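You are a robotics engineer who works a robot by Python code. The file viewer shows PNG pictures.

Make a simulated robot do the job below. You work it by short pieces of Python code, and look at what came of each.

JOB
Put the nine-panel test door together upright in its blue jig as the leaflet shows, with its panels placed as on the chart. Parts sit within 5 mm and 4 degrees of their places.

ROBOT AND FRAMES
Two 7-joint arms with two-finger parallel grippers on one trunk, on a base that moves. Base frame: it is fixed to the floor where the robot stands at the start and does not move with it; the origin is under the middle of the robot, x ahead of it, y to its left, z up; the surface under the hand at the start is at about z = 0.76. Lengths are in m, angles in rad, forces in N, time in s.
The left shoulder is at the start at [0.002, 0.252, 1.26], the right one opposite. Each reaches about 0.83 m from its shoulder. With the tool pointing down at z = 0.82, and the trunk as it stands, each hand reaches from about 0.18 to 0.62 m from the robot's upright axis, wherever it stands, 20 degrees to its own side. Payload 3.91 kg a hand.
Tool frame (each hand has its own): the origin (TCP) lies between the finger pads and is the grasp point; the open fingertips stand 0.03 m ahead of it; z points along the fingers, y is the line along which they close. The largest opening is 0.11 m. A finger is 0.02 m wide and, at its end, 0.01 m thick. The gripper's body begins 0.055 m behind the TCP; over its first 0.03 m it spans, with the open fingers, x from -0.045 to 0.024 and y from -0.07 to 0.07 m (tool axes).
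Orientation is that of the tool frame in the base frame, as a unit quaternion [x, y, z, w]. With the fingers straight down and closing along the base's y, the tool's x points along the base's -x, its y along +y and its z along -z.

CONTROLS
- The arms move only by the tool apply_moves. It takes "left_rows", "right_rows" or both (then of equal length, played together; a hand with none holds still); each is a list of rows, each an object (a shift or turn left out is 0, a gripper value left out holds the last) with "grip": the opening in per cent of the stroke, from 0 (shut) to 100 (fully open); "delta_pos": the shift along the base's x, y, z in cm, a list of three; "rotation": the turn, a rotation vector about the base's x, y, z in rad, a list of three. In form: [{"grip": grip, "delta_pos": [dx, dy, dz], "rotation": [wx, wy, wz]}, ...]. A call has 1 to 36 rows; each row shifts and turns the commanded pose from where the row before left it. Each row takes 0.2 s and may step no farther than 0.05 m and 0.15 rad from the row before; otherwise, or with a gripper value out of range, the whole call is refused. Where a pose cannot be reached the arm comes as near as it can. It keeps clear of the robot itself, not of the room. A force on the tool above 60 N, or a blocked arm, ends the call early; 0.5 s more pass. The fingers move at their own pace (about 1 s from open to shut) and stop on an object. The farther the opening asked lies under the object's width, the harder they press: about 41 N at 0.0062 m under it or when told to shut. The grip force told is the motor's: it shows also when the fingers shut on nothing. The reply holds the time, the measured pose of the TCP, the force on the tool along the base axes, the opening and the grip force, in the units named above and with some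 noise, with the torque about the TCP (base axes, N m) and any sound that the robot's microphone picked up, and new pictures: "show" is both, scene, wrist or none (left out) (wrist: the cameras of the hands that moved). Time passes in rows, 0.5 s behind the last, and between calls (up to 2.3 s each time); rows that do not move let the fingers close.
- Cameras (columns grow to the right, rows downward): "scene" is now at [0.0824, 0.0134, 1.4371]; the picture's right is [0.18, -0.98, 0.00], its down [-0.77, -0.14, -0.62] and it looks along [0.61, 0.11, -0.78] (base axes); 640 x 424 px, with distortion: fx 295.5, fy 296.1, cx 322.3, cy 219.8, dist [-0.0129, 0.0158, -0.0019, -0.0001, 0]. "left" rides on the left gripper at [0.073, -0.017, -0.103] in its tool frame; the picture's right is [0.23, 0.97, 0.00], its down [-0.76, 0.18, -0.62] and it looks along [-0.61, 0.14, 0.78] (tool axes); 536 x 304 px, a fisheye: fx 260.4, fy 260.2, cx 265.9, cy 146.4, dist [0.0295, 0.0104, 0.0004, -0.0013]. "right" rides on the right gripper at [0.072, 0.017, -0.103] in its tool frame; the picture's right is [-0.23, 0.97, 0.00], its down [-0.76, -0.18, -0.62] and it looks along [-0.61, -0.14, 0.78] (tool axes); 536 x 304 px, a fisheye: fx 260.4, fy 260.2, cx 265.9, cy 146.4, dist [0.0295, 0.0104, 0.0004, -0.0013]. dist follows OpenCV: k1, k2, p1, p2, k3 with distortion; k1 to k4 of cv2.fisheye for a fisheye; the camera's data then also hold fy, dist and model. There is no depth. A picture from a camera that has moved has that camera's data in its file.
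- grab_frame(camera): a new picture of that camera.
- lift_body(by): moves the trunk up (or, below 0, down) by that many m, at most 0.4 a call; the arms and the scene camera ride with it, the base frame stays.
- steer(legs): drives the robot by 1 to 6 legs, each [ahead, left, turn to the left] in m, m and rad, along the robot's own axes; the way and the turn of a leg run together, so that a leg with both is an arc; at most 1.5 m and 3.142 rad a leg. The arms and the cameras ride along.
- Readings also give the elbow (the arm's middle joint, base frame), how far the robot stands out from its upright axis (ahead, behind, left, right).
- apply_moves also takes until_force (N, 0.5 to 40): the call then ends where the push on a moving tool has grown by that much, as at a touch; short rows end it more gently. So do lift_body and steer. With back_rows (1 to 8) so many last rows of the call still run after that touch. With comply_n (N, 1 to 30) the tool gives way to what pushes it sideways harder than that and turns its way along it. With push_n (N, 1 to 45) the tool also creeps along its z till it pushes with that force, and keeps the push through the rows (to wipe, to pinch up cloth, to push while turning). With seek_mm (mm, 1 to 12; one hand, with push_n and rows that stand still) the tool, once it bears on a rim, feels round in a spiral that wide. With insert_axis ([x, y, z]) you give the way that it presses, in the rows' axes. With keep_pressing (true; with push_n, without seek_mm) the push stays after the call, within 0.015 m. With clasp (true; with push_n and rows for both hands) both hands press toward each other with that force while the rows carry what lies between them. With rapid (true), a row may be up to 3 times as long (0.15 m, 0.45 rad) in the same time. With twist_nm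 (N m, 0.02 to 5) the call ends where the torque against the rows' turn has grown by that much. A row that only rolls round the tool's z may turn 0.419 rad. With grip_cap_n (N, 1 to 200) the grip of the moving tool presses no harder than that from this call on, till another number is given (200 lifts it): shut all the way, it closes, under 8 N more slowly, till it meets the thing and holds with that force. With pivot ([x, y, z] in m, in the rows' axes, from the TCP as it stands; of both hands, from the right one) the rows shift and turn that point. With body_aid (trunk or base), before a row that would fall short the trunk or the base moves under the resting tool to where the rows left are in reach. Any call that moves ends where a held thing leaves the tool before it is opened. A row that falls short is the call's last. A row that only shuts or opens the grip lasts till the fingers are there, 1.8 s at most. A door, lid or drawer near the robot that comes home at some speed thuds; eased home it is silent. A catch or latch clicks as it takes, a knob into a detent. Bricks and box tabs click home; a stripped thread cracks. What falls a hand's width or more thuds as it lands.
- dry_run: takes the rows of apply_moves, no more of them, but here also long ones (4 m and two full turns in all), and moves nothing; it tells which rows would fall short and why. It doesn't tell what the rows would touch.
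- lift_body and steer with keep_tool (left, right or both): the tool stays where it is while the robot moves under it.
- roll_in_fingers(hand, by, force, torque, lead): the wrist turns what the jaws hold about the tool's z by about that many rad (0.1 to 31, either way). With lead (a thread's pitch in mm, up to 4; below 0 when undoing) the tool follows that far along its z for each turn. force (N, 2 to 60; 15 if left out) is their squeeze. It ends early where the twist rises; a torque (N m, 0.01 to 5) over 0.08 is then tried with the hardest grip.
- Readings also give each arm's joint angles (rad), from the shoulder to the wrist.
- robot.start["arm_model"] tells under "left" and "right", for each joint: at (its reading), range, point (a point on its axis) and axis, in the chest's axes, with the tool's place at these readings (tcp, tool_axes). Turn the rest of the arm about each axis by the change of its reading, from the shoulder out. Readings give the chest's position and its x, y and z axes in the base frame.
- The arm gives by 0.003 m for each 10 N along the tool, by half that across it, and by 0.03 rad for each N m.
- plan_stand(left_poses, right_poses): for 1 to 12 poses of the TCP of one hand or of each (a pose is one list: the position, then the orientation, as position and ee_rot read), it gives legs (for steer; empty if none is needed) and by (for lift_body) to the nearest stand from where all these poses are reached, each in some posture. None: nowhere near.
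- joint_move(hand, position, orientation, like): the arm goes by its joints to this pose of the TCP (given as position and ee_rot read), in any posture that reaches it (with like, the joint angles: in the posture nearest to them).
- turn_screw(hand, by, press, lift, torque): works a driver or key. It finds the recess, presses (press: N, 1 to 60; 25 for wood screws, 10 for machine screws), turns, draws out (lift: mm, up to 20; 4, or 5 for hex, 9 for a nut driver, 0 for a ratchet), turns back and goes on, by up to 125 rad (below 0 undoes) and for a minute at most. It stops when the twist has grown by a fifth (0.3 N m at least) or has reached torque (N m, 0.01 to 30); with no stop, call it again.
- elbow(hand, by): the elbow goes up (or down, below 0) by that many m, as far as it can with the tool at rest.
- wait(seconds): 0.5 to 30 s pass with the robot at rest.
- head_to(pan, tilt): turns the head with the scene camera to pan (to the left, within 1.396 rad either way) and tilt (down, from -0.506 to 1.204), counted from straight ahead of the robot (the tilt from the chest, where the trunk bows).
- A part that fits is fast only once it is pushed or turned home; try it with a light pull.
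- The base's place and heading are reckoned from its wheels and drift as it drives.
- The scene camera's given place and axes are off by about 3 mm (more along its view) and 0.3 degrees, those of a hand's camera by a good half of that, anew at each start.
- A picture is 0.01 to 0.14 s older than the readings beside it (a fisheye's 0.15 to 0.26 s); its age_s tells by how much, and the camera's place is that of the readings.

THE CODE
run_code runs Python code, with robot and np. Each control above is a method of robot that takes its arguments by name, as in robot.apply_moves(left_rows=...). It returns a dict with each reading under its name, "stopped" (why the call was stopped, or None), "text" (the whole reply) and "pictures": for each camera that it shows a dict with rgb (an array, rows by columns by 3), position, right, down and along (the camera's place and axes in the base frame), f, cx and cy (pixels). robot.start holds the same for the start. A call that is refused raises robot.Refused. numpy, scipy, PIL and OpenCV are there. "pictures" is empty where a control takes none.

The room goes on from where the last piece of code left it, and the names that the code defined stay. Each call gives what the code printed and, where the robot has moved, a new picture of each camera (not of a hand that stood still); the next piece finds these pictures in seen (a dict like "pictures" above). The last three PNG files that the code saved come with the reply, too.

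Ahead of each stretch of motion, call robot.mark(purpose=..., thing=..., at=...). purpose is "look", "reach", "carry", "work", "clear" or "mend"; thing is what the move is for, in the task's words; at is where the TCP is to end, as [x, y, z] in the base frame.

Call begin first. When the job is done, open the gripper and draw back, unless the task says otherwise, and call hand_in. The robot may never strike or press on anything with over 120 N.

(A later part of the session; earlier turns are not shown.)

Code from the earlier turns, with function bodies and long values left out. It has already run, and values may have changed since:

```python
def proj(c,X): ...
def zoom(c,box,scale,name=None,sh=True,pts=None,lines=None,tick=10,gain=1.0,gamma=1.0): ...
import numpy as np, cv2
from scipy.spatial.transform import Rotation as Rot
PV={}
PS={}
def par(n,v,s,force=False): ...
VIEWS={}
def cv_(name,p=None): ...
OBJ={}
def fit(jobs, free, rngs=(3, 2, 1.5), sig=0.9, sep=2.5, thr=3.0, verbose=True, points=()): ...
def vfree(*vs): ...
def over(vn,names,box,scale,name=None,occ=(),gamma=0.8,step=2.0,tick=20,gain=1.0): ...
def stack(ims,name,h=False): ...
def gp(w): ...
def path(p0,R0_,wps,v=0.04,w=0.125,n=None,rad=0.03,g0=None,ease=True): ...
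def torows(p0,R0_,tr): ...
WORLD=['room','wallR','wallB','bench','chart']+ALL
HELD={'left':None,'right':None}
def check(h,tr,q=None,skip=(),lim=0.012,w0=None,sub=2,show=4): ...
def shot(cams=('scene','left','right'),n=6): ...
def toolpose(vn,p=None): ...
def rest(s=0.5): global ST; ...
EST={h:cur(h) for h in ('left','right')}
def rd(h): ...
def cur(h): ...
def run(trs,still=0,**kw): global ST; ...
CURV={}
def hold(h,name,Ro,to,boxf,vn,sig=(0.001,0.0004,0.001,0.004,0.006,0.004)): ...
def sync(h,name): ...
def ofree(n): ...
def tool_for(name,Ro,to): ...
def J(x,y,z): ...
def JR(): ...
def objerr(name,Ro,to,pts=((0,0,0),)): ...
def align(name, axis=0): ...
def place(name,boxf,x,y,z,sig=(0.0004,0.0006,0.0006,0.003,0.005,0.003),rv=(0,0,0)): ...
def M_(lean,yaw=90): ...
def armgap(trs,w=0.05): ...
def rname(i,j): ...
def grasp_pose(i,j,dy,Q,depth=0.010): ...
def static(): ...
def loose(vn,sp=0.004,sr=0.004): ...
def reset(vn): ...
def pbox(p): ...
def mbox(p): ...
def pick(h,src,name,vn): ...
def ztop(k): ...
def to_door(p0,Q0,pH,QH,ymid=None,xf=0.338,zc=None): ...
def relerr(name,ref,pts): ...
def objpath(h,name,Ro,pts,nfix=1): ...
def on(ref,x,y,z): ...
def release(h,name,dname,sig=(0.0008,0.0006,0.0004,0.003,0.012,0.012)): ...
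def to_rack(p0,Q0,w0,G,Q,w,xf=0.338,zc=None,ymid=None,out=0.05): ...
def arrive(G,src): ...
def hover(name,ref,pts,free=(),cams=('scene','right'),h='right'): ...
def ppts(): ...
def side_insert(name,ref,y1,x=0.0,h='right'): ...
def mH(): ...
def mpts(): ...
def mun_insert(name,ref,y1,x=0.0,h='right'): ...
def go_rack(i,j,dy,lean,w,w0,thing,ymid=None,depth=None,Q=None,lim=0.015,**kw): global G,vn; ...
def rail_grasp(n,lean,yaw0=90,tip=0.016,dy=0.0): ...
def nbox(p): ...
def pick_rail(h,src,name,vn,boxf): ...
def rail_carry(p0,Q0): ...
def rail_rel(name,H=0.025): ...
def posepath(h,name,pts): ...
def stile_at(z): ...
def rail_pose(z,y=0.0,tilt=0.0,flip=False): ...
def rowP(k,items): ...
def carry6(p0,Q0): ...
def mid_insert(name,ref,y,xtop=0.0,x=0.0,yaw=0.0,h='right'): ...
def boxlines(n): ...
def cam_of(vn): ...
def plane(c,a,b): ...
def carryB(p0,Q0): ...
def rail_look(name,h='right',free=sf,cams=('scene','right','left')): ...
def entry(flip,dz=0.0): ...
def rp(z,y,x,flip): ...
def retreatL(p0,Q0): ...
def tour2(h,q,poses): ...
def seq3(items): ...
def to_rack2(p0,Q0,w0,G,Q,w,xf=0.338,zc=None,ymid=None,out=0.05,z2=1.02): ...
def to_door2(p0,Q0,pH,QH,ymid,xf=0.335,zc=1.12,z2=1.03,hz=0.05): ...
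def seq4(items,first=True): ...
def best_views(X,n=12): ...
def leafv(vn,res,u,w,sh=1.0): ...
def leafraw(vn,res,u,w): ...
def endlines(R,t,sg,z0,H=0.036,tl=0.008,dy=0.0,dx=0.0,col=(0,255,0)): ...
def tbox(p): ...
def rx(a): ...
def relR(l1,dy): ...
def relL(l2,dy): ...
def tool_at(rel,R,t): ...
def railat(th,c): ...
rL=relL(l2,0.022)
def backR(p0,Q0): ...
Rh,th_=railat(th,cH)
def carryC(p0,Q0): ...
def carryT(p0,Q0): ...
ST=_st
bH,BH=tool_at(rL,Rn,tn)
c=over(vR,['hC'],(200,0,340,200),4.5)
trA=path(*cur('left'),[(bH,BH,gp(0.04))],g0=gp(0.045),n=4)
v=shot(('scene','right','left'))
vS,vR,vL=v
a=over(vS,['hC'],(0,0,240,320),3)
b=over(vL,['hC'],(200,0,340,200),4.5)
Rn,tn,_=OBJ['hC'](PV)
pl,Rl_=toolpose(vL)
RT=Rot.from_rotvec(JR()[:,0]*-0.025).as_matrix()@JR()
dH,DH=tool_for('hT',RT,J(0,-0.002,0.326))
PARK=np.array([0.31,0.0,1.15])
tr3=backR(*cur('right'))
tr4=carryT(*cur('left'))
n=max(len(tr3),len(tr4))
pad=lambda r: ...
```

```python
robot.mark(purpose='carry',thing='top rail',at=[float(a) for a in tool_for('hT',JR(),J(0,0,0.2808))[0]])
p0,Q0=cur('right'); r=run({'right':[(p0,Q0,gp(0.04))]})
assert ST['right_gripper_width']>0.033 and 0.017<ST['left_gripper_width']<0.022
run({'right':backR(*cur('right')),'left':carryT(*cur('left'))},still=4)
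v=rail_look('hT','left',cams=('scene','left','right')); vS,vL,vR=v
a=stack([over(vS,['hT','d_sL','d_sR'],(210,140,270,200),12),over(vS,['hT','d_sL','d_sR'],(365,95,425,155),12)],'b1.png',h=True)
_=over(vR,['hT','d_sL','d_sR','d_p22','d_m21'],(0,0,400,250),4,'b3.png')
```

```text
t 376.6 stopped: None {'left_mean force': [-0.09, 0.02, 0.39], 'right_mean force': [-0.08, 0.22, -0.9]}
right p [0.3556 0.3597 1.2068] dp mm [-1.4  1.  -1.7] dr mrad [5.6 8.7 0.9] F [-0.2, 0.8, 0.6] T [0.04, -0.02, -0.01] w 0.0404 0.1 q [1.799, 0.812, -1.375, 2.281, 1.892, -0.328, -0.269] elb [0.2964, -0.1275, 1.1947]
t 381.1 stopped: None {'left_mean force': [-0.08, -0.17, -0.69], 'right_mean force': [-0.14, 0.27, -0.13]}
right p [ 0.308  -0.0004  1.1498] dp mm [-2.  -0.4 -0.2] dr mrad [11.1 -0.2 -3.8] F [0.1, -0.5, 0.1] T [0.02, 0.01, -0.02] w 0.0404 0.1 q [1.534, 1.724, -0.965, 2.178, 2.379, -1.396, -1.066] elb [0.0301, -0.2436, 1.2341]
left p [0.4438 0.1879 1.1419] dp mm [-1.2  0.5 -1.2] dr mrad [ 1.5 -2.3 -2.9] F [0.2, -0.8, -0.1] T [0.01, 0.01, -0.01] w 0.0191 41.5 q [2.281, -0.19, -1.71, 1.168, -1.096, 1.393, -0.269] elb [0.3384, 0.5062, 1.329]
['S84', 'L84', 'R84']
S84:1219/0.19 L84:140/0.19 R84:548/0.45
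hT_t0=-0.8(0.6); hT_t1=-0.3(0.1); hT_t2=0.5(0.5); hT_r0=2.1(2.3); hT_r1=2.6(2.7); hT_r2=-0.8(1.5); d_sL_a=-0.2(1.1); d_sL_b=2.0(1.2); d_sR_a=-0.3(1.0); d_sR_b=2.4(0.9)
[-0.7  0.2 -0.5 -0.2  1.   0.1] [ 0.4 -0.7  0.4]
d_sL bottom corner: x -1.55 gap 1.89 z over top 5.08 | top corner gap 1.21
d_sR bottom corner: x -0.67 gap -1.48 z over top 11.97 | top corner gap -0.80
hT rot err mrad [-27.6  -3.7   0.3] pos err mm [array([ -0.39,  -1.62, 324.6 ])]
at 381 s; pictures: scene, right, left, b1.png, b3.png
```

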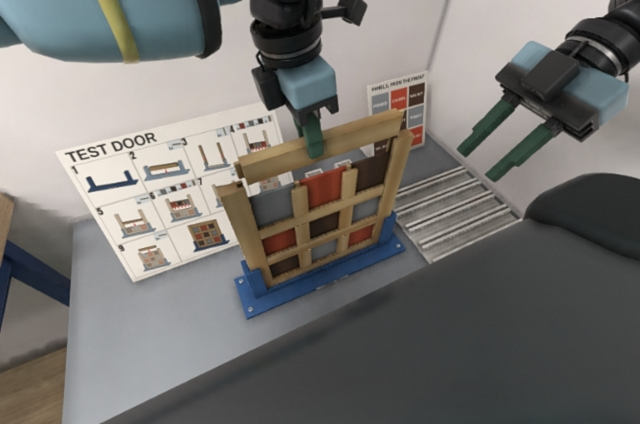

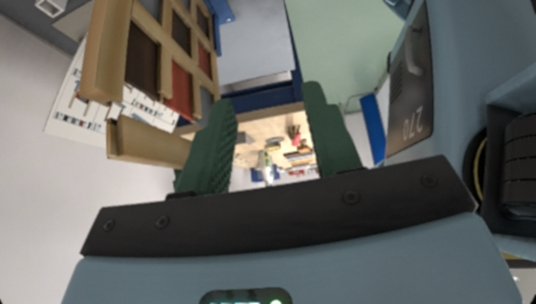

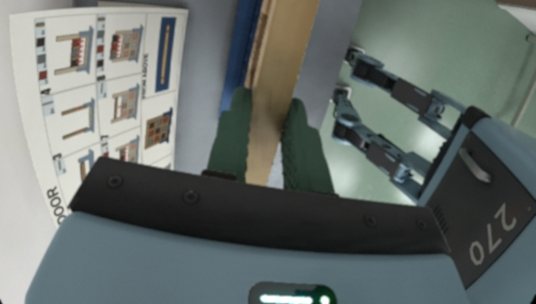

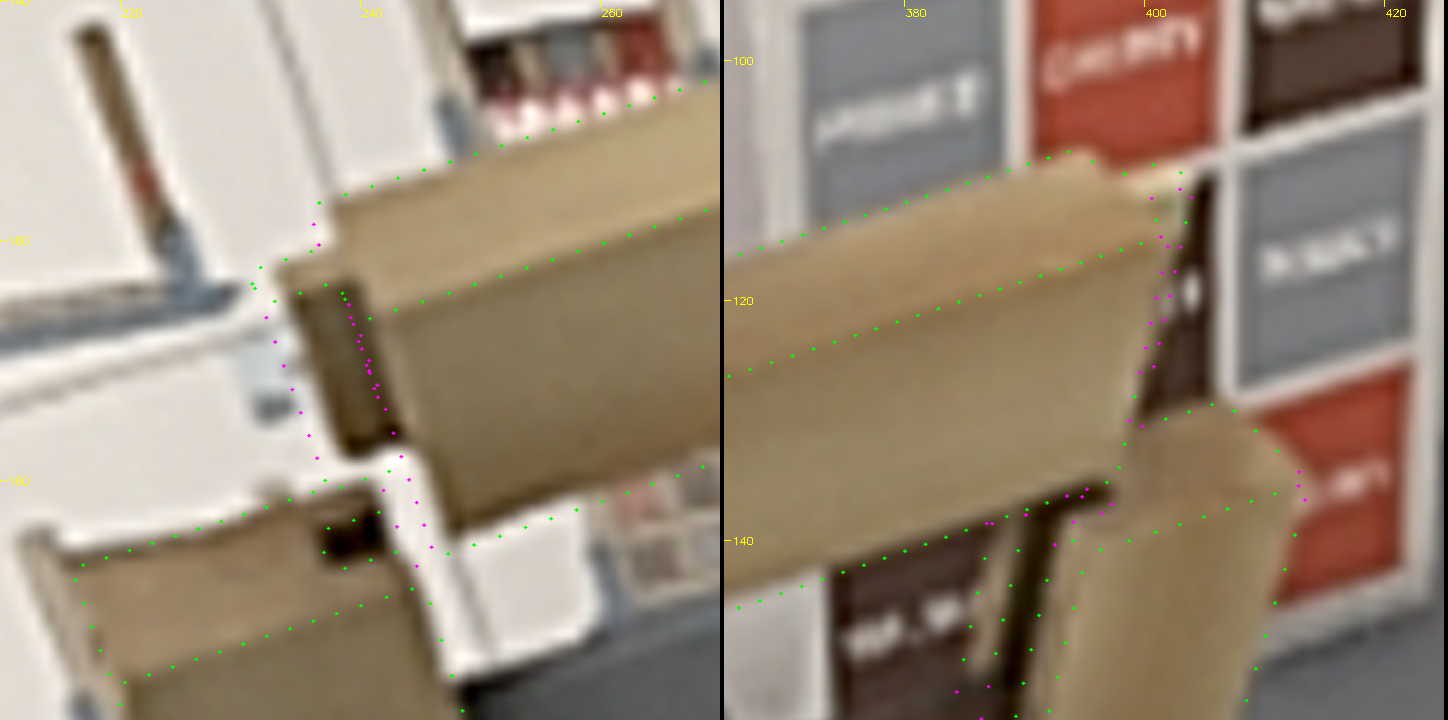

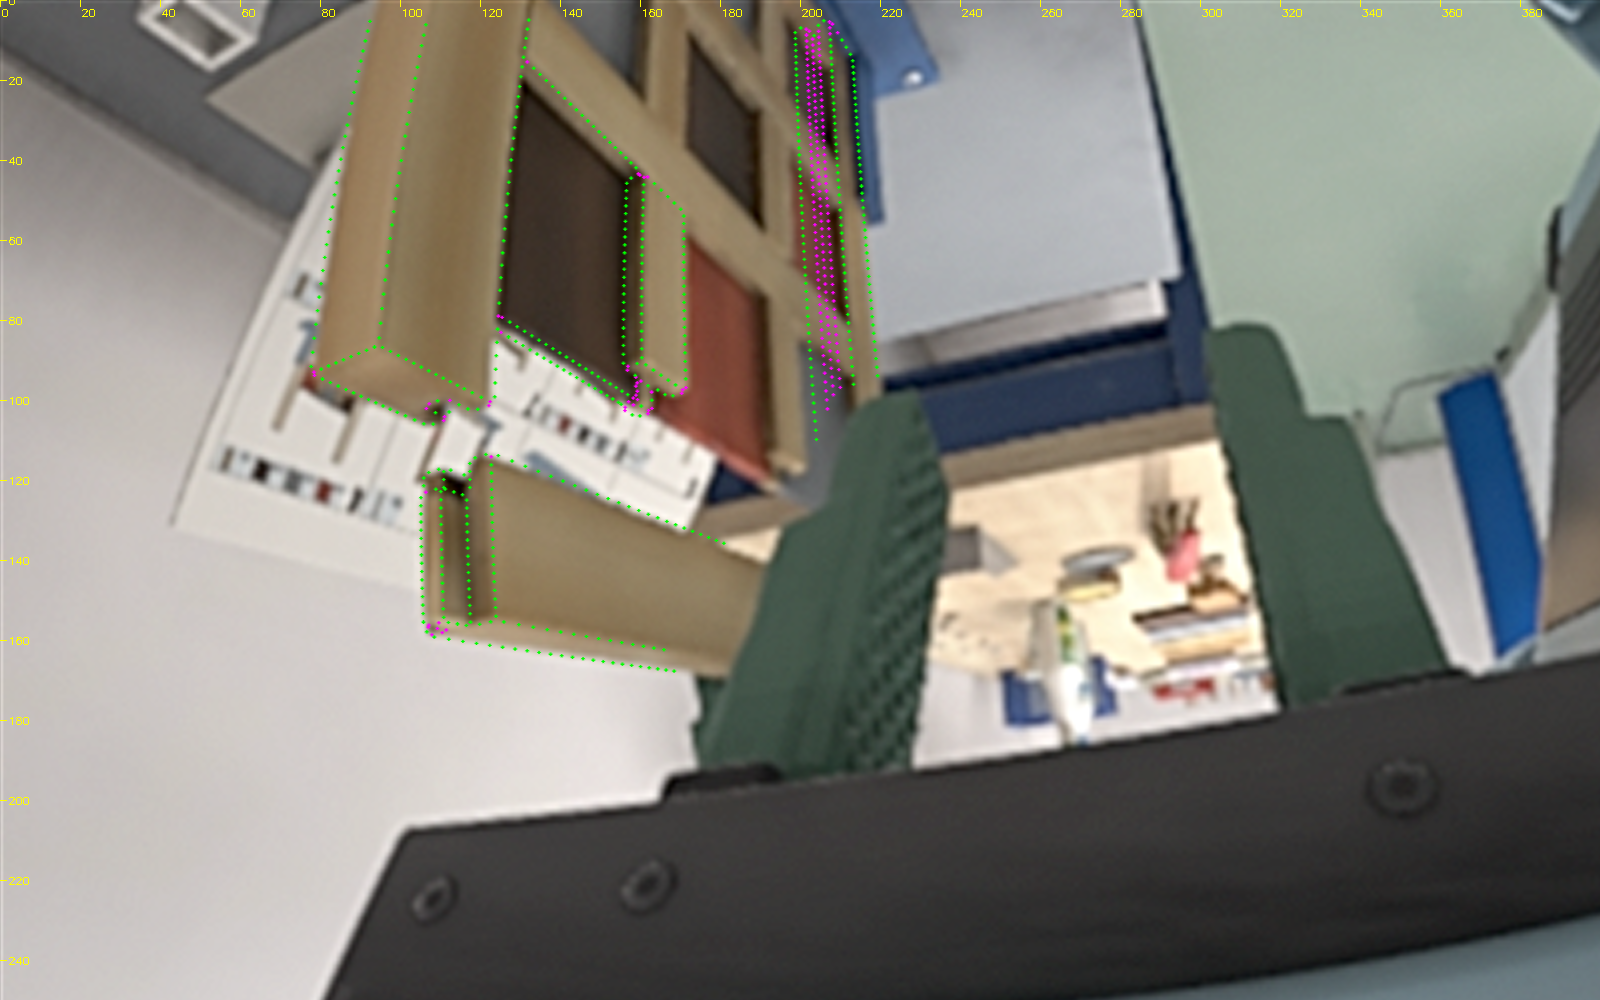

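```python
PV['hT_t0']+=0.0008; sync('left','hT'); rail_rel('hT',0.036)
S=0.316
pts=entry(False)[:-1]+[(*rp(S-0.024,0.0,-0.0002,False),3),(*rp(S-0.032,0.0,-0.0002,False),4),(*rp(S-0.040,0.0,-0.0002,False),5)]
tr=posepath('left','hT',pts); print(len(tr))
_=check('left',tr,lim=0.03,w0=0.02,show=0)
run({'left':tr},until_force=4)
rest(0.5); print(ST['left_mean force'],ST['left_wrist_torque'])
v=rail_look('hT','left',cams=('scene','left','right')); vS,vL,vR=v
door=[n for n in WORLD if n.startswith('d_')]+['jig']
_=over(vS,['hT']+door,(200,100,440,260),6,'b1.png')
_=over(vR,['hT']+door,(40,0,260,160),6,'b3.png')
```

```text
d_sL bottom corner: x -1.56 gap 2.68 z over top 5.19 | top corner gap 1.70
d_sR bottom corner: x -0.67 gap -2.27 z over top 12.09 | top corner gap -1.29
hT rot err mrad [-27.6  -3.7   0.3] pos err mm [array([ -0.39,  -2.41, 324.72])]
26
left 26 rows; near: {'held-d_sR': '0@14', 'held-d_sL': '-0@5', 'held-d_p20': '-0@23', 'held-d_m20': '-1@23', 'held-d_p21': '1@18', 'held-d_m21': '-1@23', 'held-d_p22': '-0@23', 'finger-d_m20': '13@25', 'finger-d_p21': '10@25', 'finger-d_p20': '22@25'} maxerr 0.0000
t 386.8 stopped: stopped in row 26 (left hand): the force on the tool changed by as much as was asked; the commanded pose now lies on the row's line, as far along as the tool got {'stopped in row 26 (left hand)': "the force on the tool changed by as much as was asked; the commanded pose now lies on the row's line, as far along as the tool got"}
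left p [0.4442 0.1891 1.098 ] dp mm [-1.   0.8  3.8] dr mrad [ 0.8 -5.3  4.8] F [-0.6, -0.3, 0.1] T [0.04, -0.04, -0.03] w 0.0191 40.6 q [2.227, -0.201, -1.773, 1.196, -1.133, 1.337, -0.255] elb [0.3448, 0.5042, 1.313]
[0.01, -0.21, 0.71] [0.06, -0.02, 0.03]
['S85', 'L85', 'R85']
S85:1071/0.17 L85:133/0.19 R85:445/0.39
hT_t0=-0.6(0.7); hT_t1=-0.2(0.1); hT_t2=0.8(0.5); hT_r0=1.3(2.4); hT_r1=2.0(3.2); hT_r2=-0.8(1.5); d_sL_a=0.2(1.1); d_sL_b=1.2(1.2); d_sR_a=-1.1(1.1); d_sR_b=2.4(1.0)
[-0.5  0.2 -0.6 -0.2  0.5 -0. ] [0.7 0.1 1.4]
d_sL bottom corner: x -0.65 gap -1.34 z over top -35.29 | top corner gap -1.35
d_sR bottom corner: x 0.03 gap 1.32 z over top -35.12 | top corner gap 1.29
hT rot err mrad [-0.  -3.8  0.5] pos err mm [array([  0.18,   1.44, 280.85])]
at 387 s; pictures: scene, left, b1.png, b3.png
```

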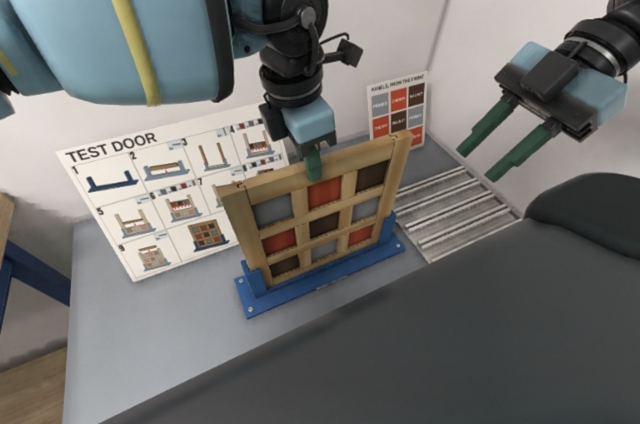

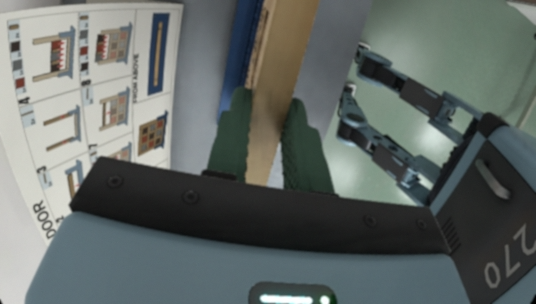

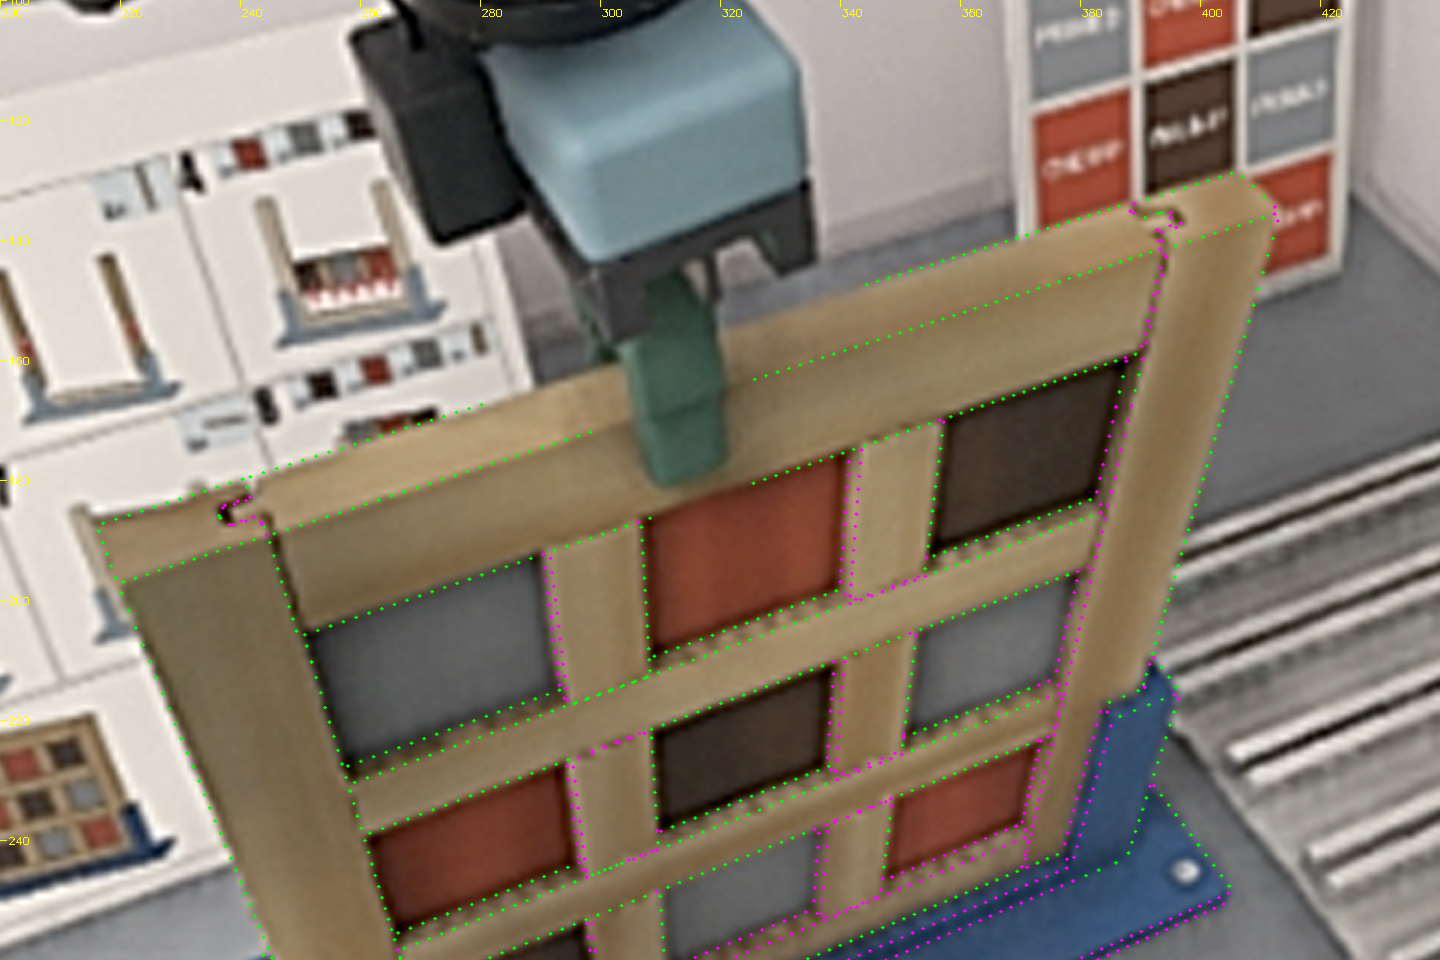

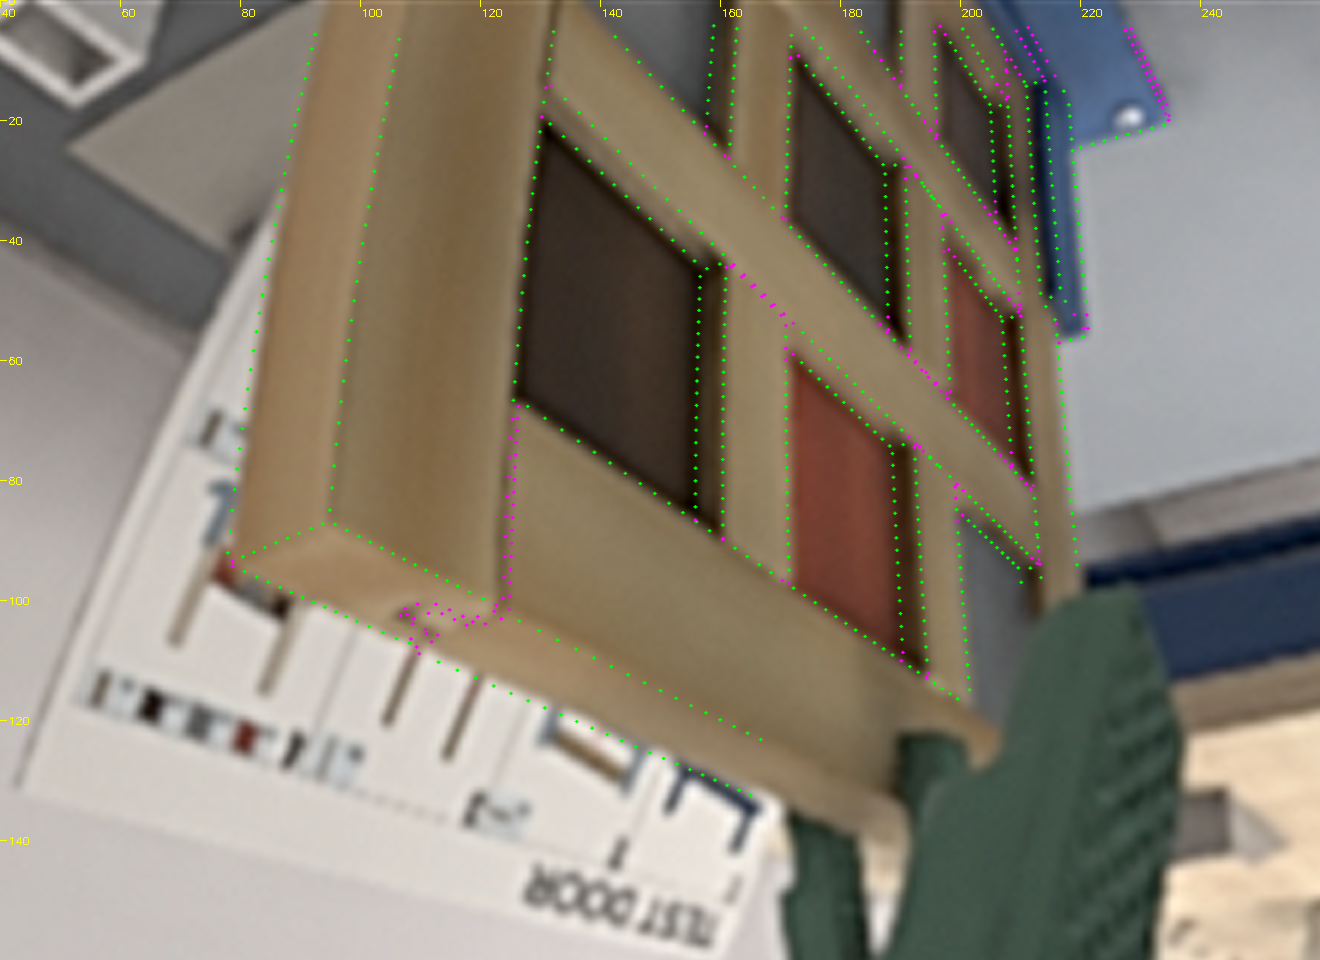

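```python
release('left','hT','d_r3')
p0,Q0=cur('left'); PL=np.array([0.36,0.46,1.20])
tr=[(p0,Q0,gp(0.04))]+path(p0,Q0,[(p0+[0,0.005,0.065],Q0,gp(0.04)),(PL,M_(5,55),gp(0.05))],g0=gp(0.04),rad=0.035,v=0.038)
_=check('left',tr,lim=0.04,w0=0.04,show=4)
robot.mark(purpose='clear',thing='test door',at=[float(a) for a in PL])
run({'left':tr},still=4)
v=shot(('scene','right','left')); vS,vR,vL=v
place('d_r3',tbox,0.0003,0.0,0.2805,sig=(0.001,0.001,0.002,0.005,0.01,0.005))
for k in v: fit([(k,static(),('leaf',))],vfree(k),rngs=(4,3,2),sep=3,verbose=False)
door=[n for n in WORLD if n.startswith('d_')]
c={**cv_(vS),'rgb':VIEWS[vS]['rgb']}
zoom(c,(200,60,450,330),5,name='c1.png',tick=0)
_=over(vS,door+['jig'],(200,100,440,330),5,'c2.png')
```

```text
d_r3 [  0.2   1.4 280.9]
3 tcp [0.441 0.205 1.16 ] q [ 2.32 -0.15 -1.7   1.2  -1.07  1.44 -0.28] elb [0.337 0.518 1.341] err 0.0000
7 tcp [0.402 0.328 1.182] q [ 2.36  0.24 -1.64  1.68 -1.06  1.47 -0.47] elb [0.335 0.647 1.359] err 0.0000
11 tcp [0.364 0.449 1.198] q [ 2.38  0.6  -1.57  1.99 -1.02  1.59 -0.76] elb [0.296 0.759 1.348] err 0.0000
12 tcp [0.36 0.46 1.2 ] q [ 2.38  0.63 -1.57  2.01 -1.02  1.6  -0.79] elb [0.291 0.769 1.346] err 0.0000
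left 13 rows; near: {'finger-d_p20': '28@0', 'finger-d_m20': '21@0', 'finger-d_p21': '21@0', 'finger-d_r3': '10@0'} maxerr 0.0000
t 391.2 stopped: None {'left_mean force': [-0.19, -0.08, -0.23], 'right_mean force': [0.01, 0.01, -0.19]}
left p [0.3601 0.4596 1.1985] dp mm [ 0.1 -0.4 -1.5] dr mrad [ 3.3  2.2 -1.2] F [0.0, -0.1, 0.0] T [-0.05, -0.01, -0.01] w 0.0503 0.0 q [2.379, 0.623, -1.569, 2.005, -1.019, 1.604, -0.791] elb [0.291, 0.7688, 1.3463]
['S86', 'R86', 'L86']
at 391 s; pictures: scene, left, c1.png, c2.png
```

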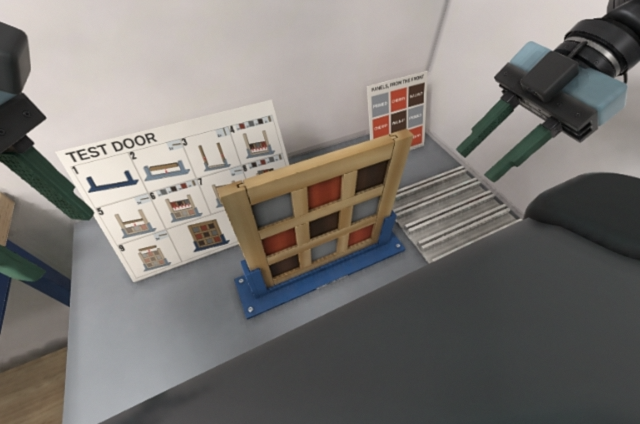

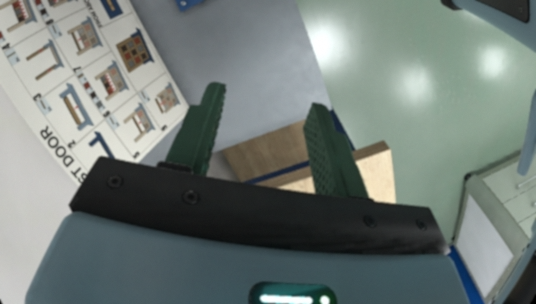

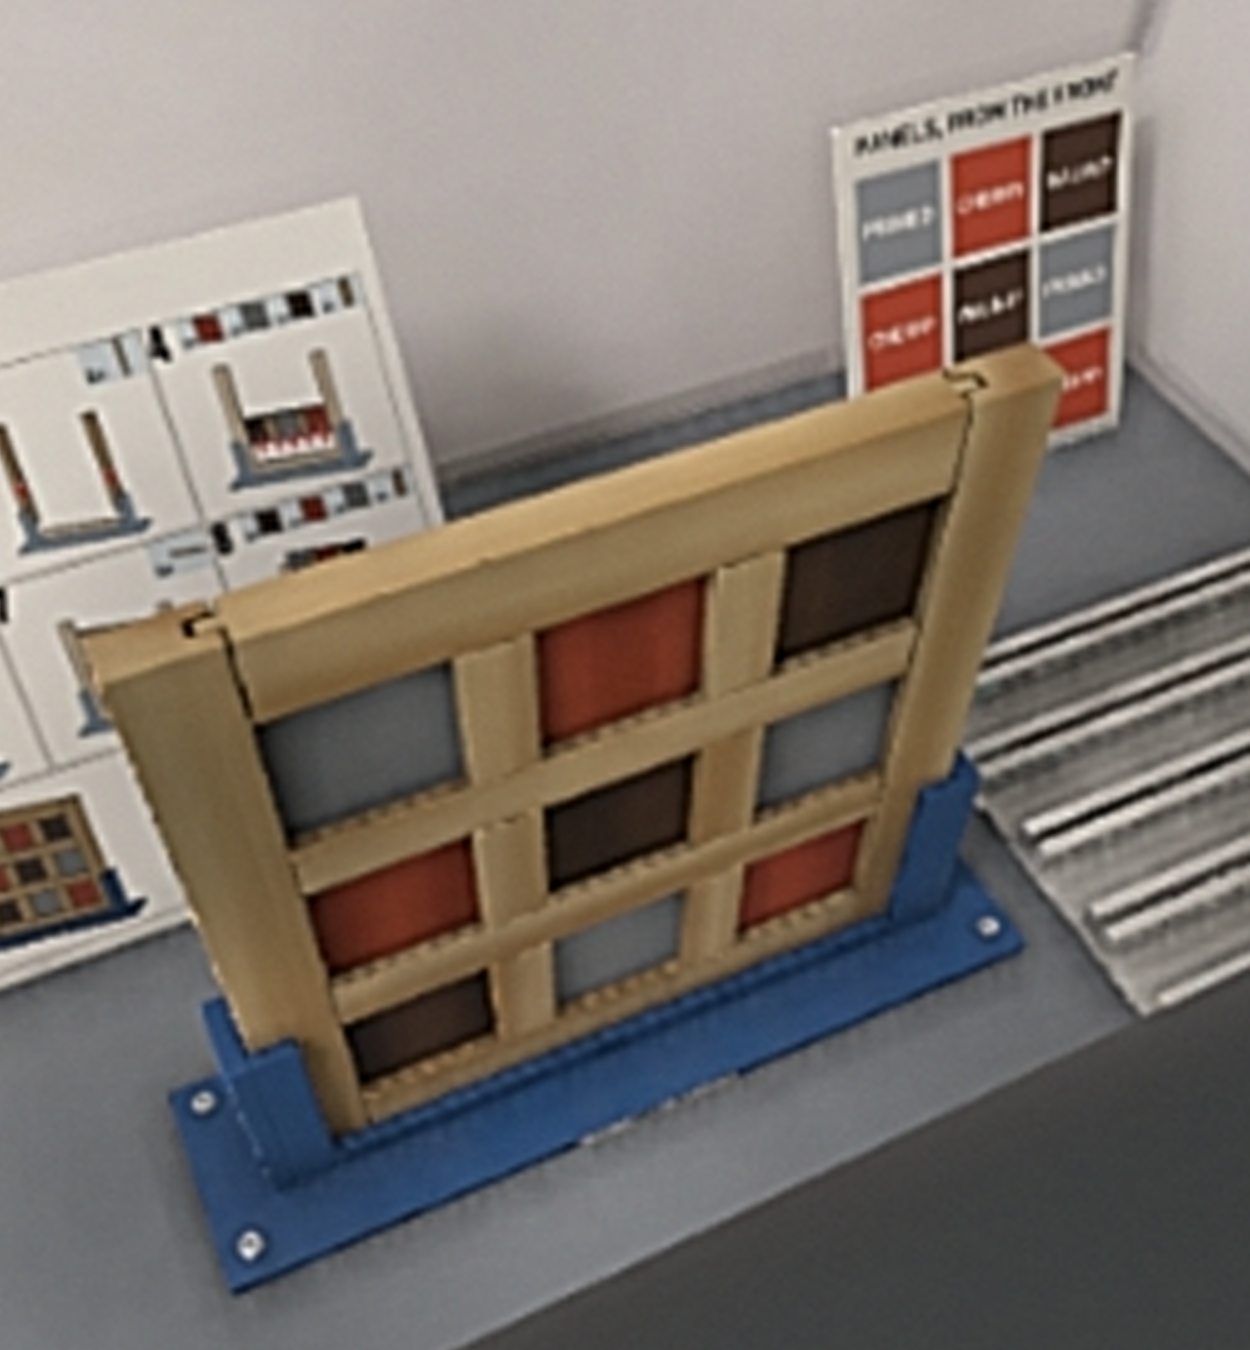

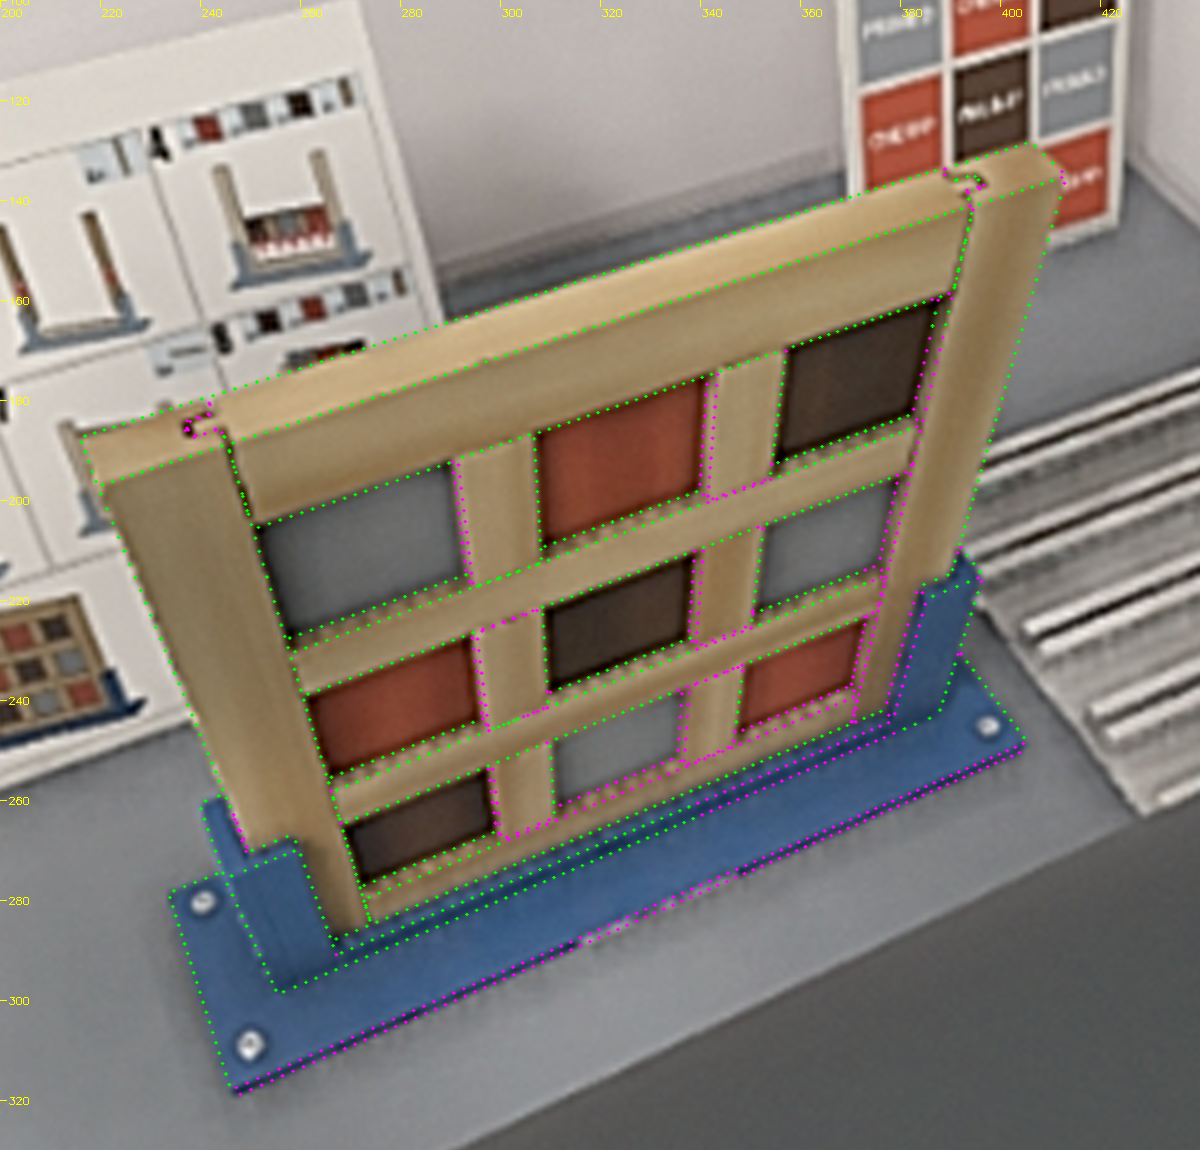

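```python
nom={'d_r0':(0,0,0),'d_r1':(0,0,0.1007),'d_r2':(0,0,0.1903),'d_r3':(0,0,0.280),'d_sL':(0,0.1402,0),'d_sR':(0,-0.1402,0)}
for k in range(3):
    nom[f'd_m{k}0']=(0,0.0448,0.1007+0.08967*k); nom[f'd_m{k}1']=(0,-0.0448,0.1007+0.08967*k)
free=[]
for n in nom:
    ks={'r':'xza','s':'xyab','m':'ya'}[n[2]]
    for k in ks: par(f'{n}_{k}',PV[f'{n}_{k}'],0.003 if k in 'xyz' else 0.02,True); free.append(f'{n}_{k}')
fit([(k,static(),('leaf',)) for k in (vS,vR)],vfree(vS,vR)+free,rngs=(3,2,1.5),sep=2.0,verbose=False)
for n,p in nom.items():
    print(n,'off mm',np.round([(PV[f'{n}_{k}']-a)*1000 for k,a in zip('xyz',p)],1),'tilt deg',np.round(np.degrees([PV[f'{n}_{k}'] for k in 'abh']),2))
for k in range(3):
    print('panels row',k+1,'(as seated) off mm',[np.round([PV[f'd_p{k}{j}_x']*1000,(PV[f'd_p{k}{j}_y']-(1-j)*0.0897)*1000,(PV[f'd_p{k}{j}_z']-0.1075-0.08967*k)*1000],1).tolist() for j in range(3)])
_=over(vS,['leaf','rack','jig'],(0,0,640,424),2,'c2.png')
print(ST['left_gripper_width'],ST['right_gripper_width'])
```

```text
d_r0 off mm [ 0.1 -0.   0.4] tilt deg [ 0.15  0.   -0.02]
d_r1 off mm [ 0.5 -0.   0.4] tilt deg [-0.21  0.   -0.02]
d_r2 off mm [0.4 0.  1.4] tilt deg [-0.46  0.   -0.05]
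d_r3 off mm [ 3.8  0.  -2.3] tilt deg [-0.09  0.    0.  ]
d_sL off mm [ 0.9 -0.4  0.2] tilt deg [-0.08  0.02  0.4 ]
d_sR off mm [ 0.   0.5 -0. ] tilt deg [-0.02  0.16  0.1 ]
d_m00 off mm [1.1 0.3 0.4] tilt deg [-0.    0.    0.15]
d_m01 off mm [0.1 0.8 0.7] tilt deg [ 0.04 -0.03 -0.1 ]
d_m10 off mm [0.2 0.1 0.8] tilt deg [-0.13  0.    0.24]
d_m11 off mm [ 1.1 -1.1  1.4] tilt deg [ 0.    0.03 -0.04]
d_m20 off mm [-0.  -0.6  1. ] tilt deg [-0.19  0.    0.  ]
d_m21 off mm [ 0.8 -0.1  1.1] tilt deg [0.11 0.01 0.03]
panels row 1 (as seated) off mm [[0.4, 0.2, 0.5], [-0.3, 1.4, 0.5], [-0.4, -0.4, -0.7]]
panels row 2 (as seated) off mm [[-0.0, -0.5, 1.7], [0.2, 1.3, 0.9], [0.9, -0.2, 1.0]]
panels row 3 (as seated) off mm [[0.1, -1.0, 1.0], [0.3, -0.3, 1.2], [0.4, 0.5, 1.3]]
0.0503 0.0404
at 391 s; pictures: c2.png
```

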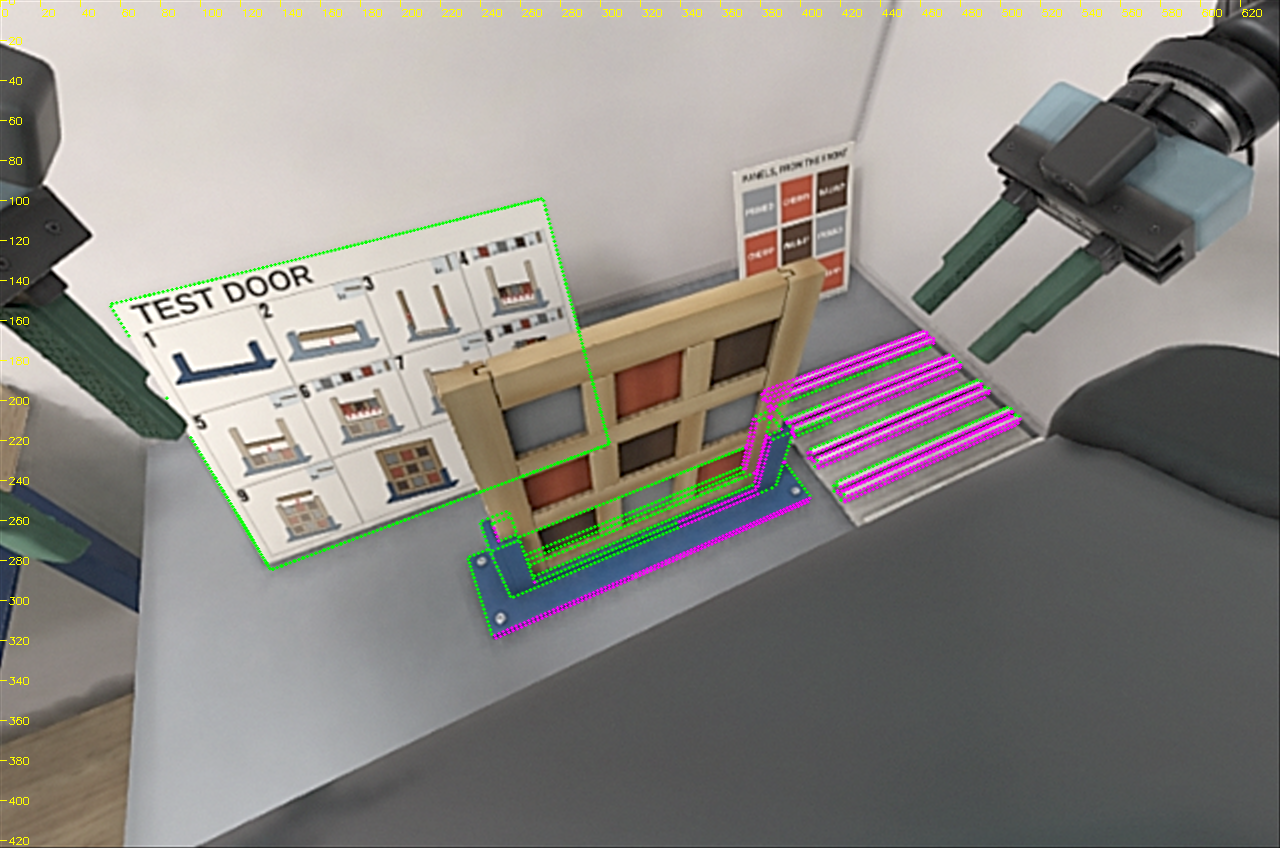

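```python
par('d_r3_x',0.0005,0.0004,True); par('d_r3_z',0.2805,0.003,True); par('d_r3_a',0,0.02,True)
fit([(k,static(),('leaf',)) for k in (vS,vR)],['d_r3_x','d_r3_z','d_r3_a'],rngs=(2,1.5),sep=2.0)
cS={**cv_(vS),'rgb':VIEWS[vS]['rgb']}; cR={**cv_(vR),'rgb':np.clip(VIEWS[vR]['rgbf'],0,255).astype(np.uint8)}
_=stack([zoom(cS,(210,165,270,225),9,tick=0),zoom(cS,(365,115,425,175),9,tick=0),zoom(cR,(70,50,170,140),6,tick=0,gamma=0.8)],'c1.png',h=True)
```

```text
S86:1108/0.13 R86:455/0.33
d_r3_x=0.9(0.4); d_r3_z=280.4(0.4); d_r3_a=-0.2(2.1)
at 391 s; pictures: c1.png
```

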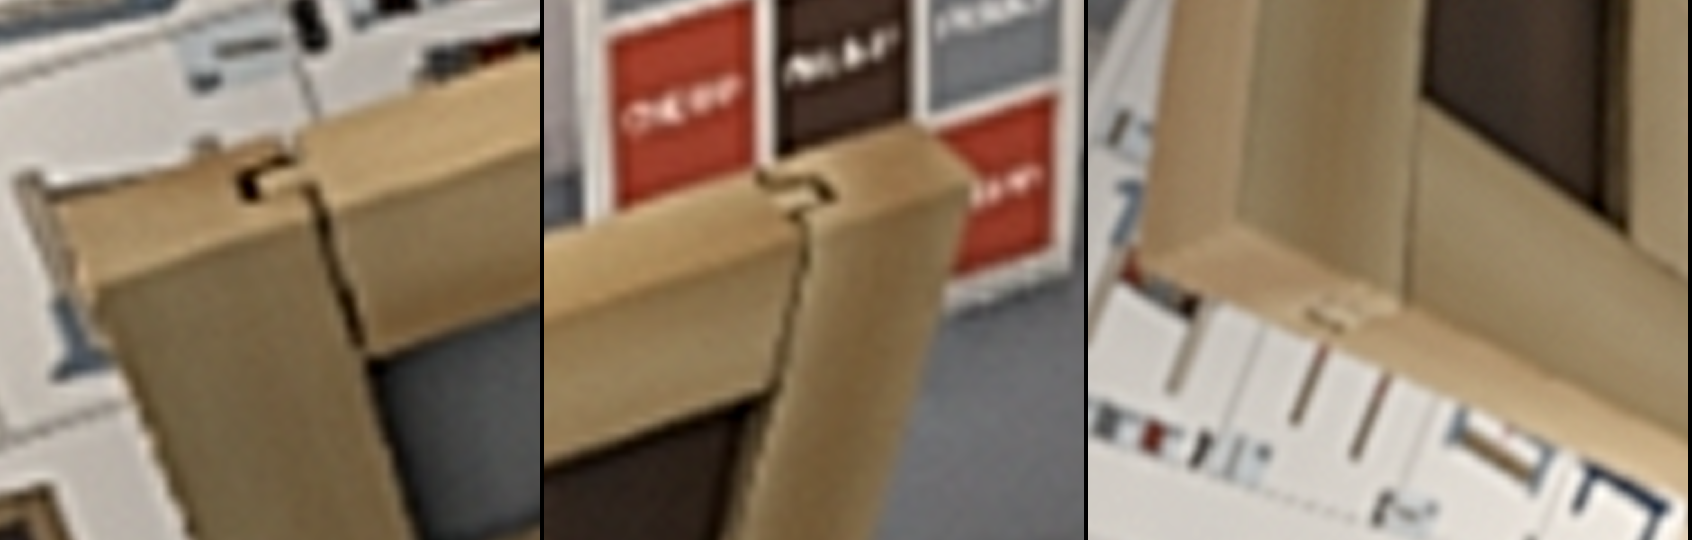

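Request:
hand_in()

```text
Handed in.
```

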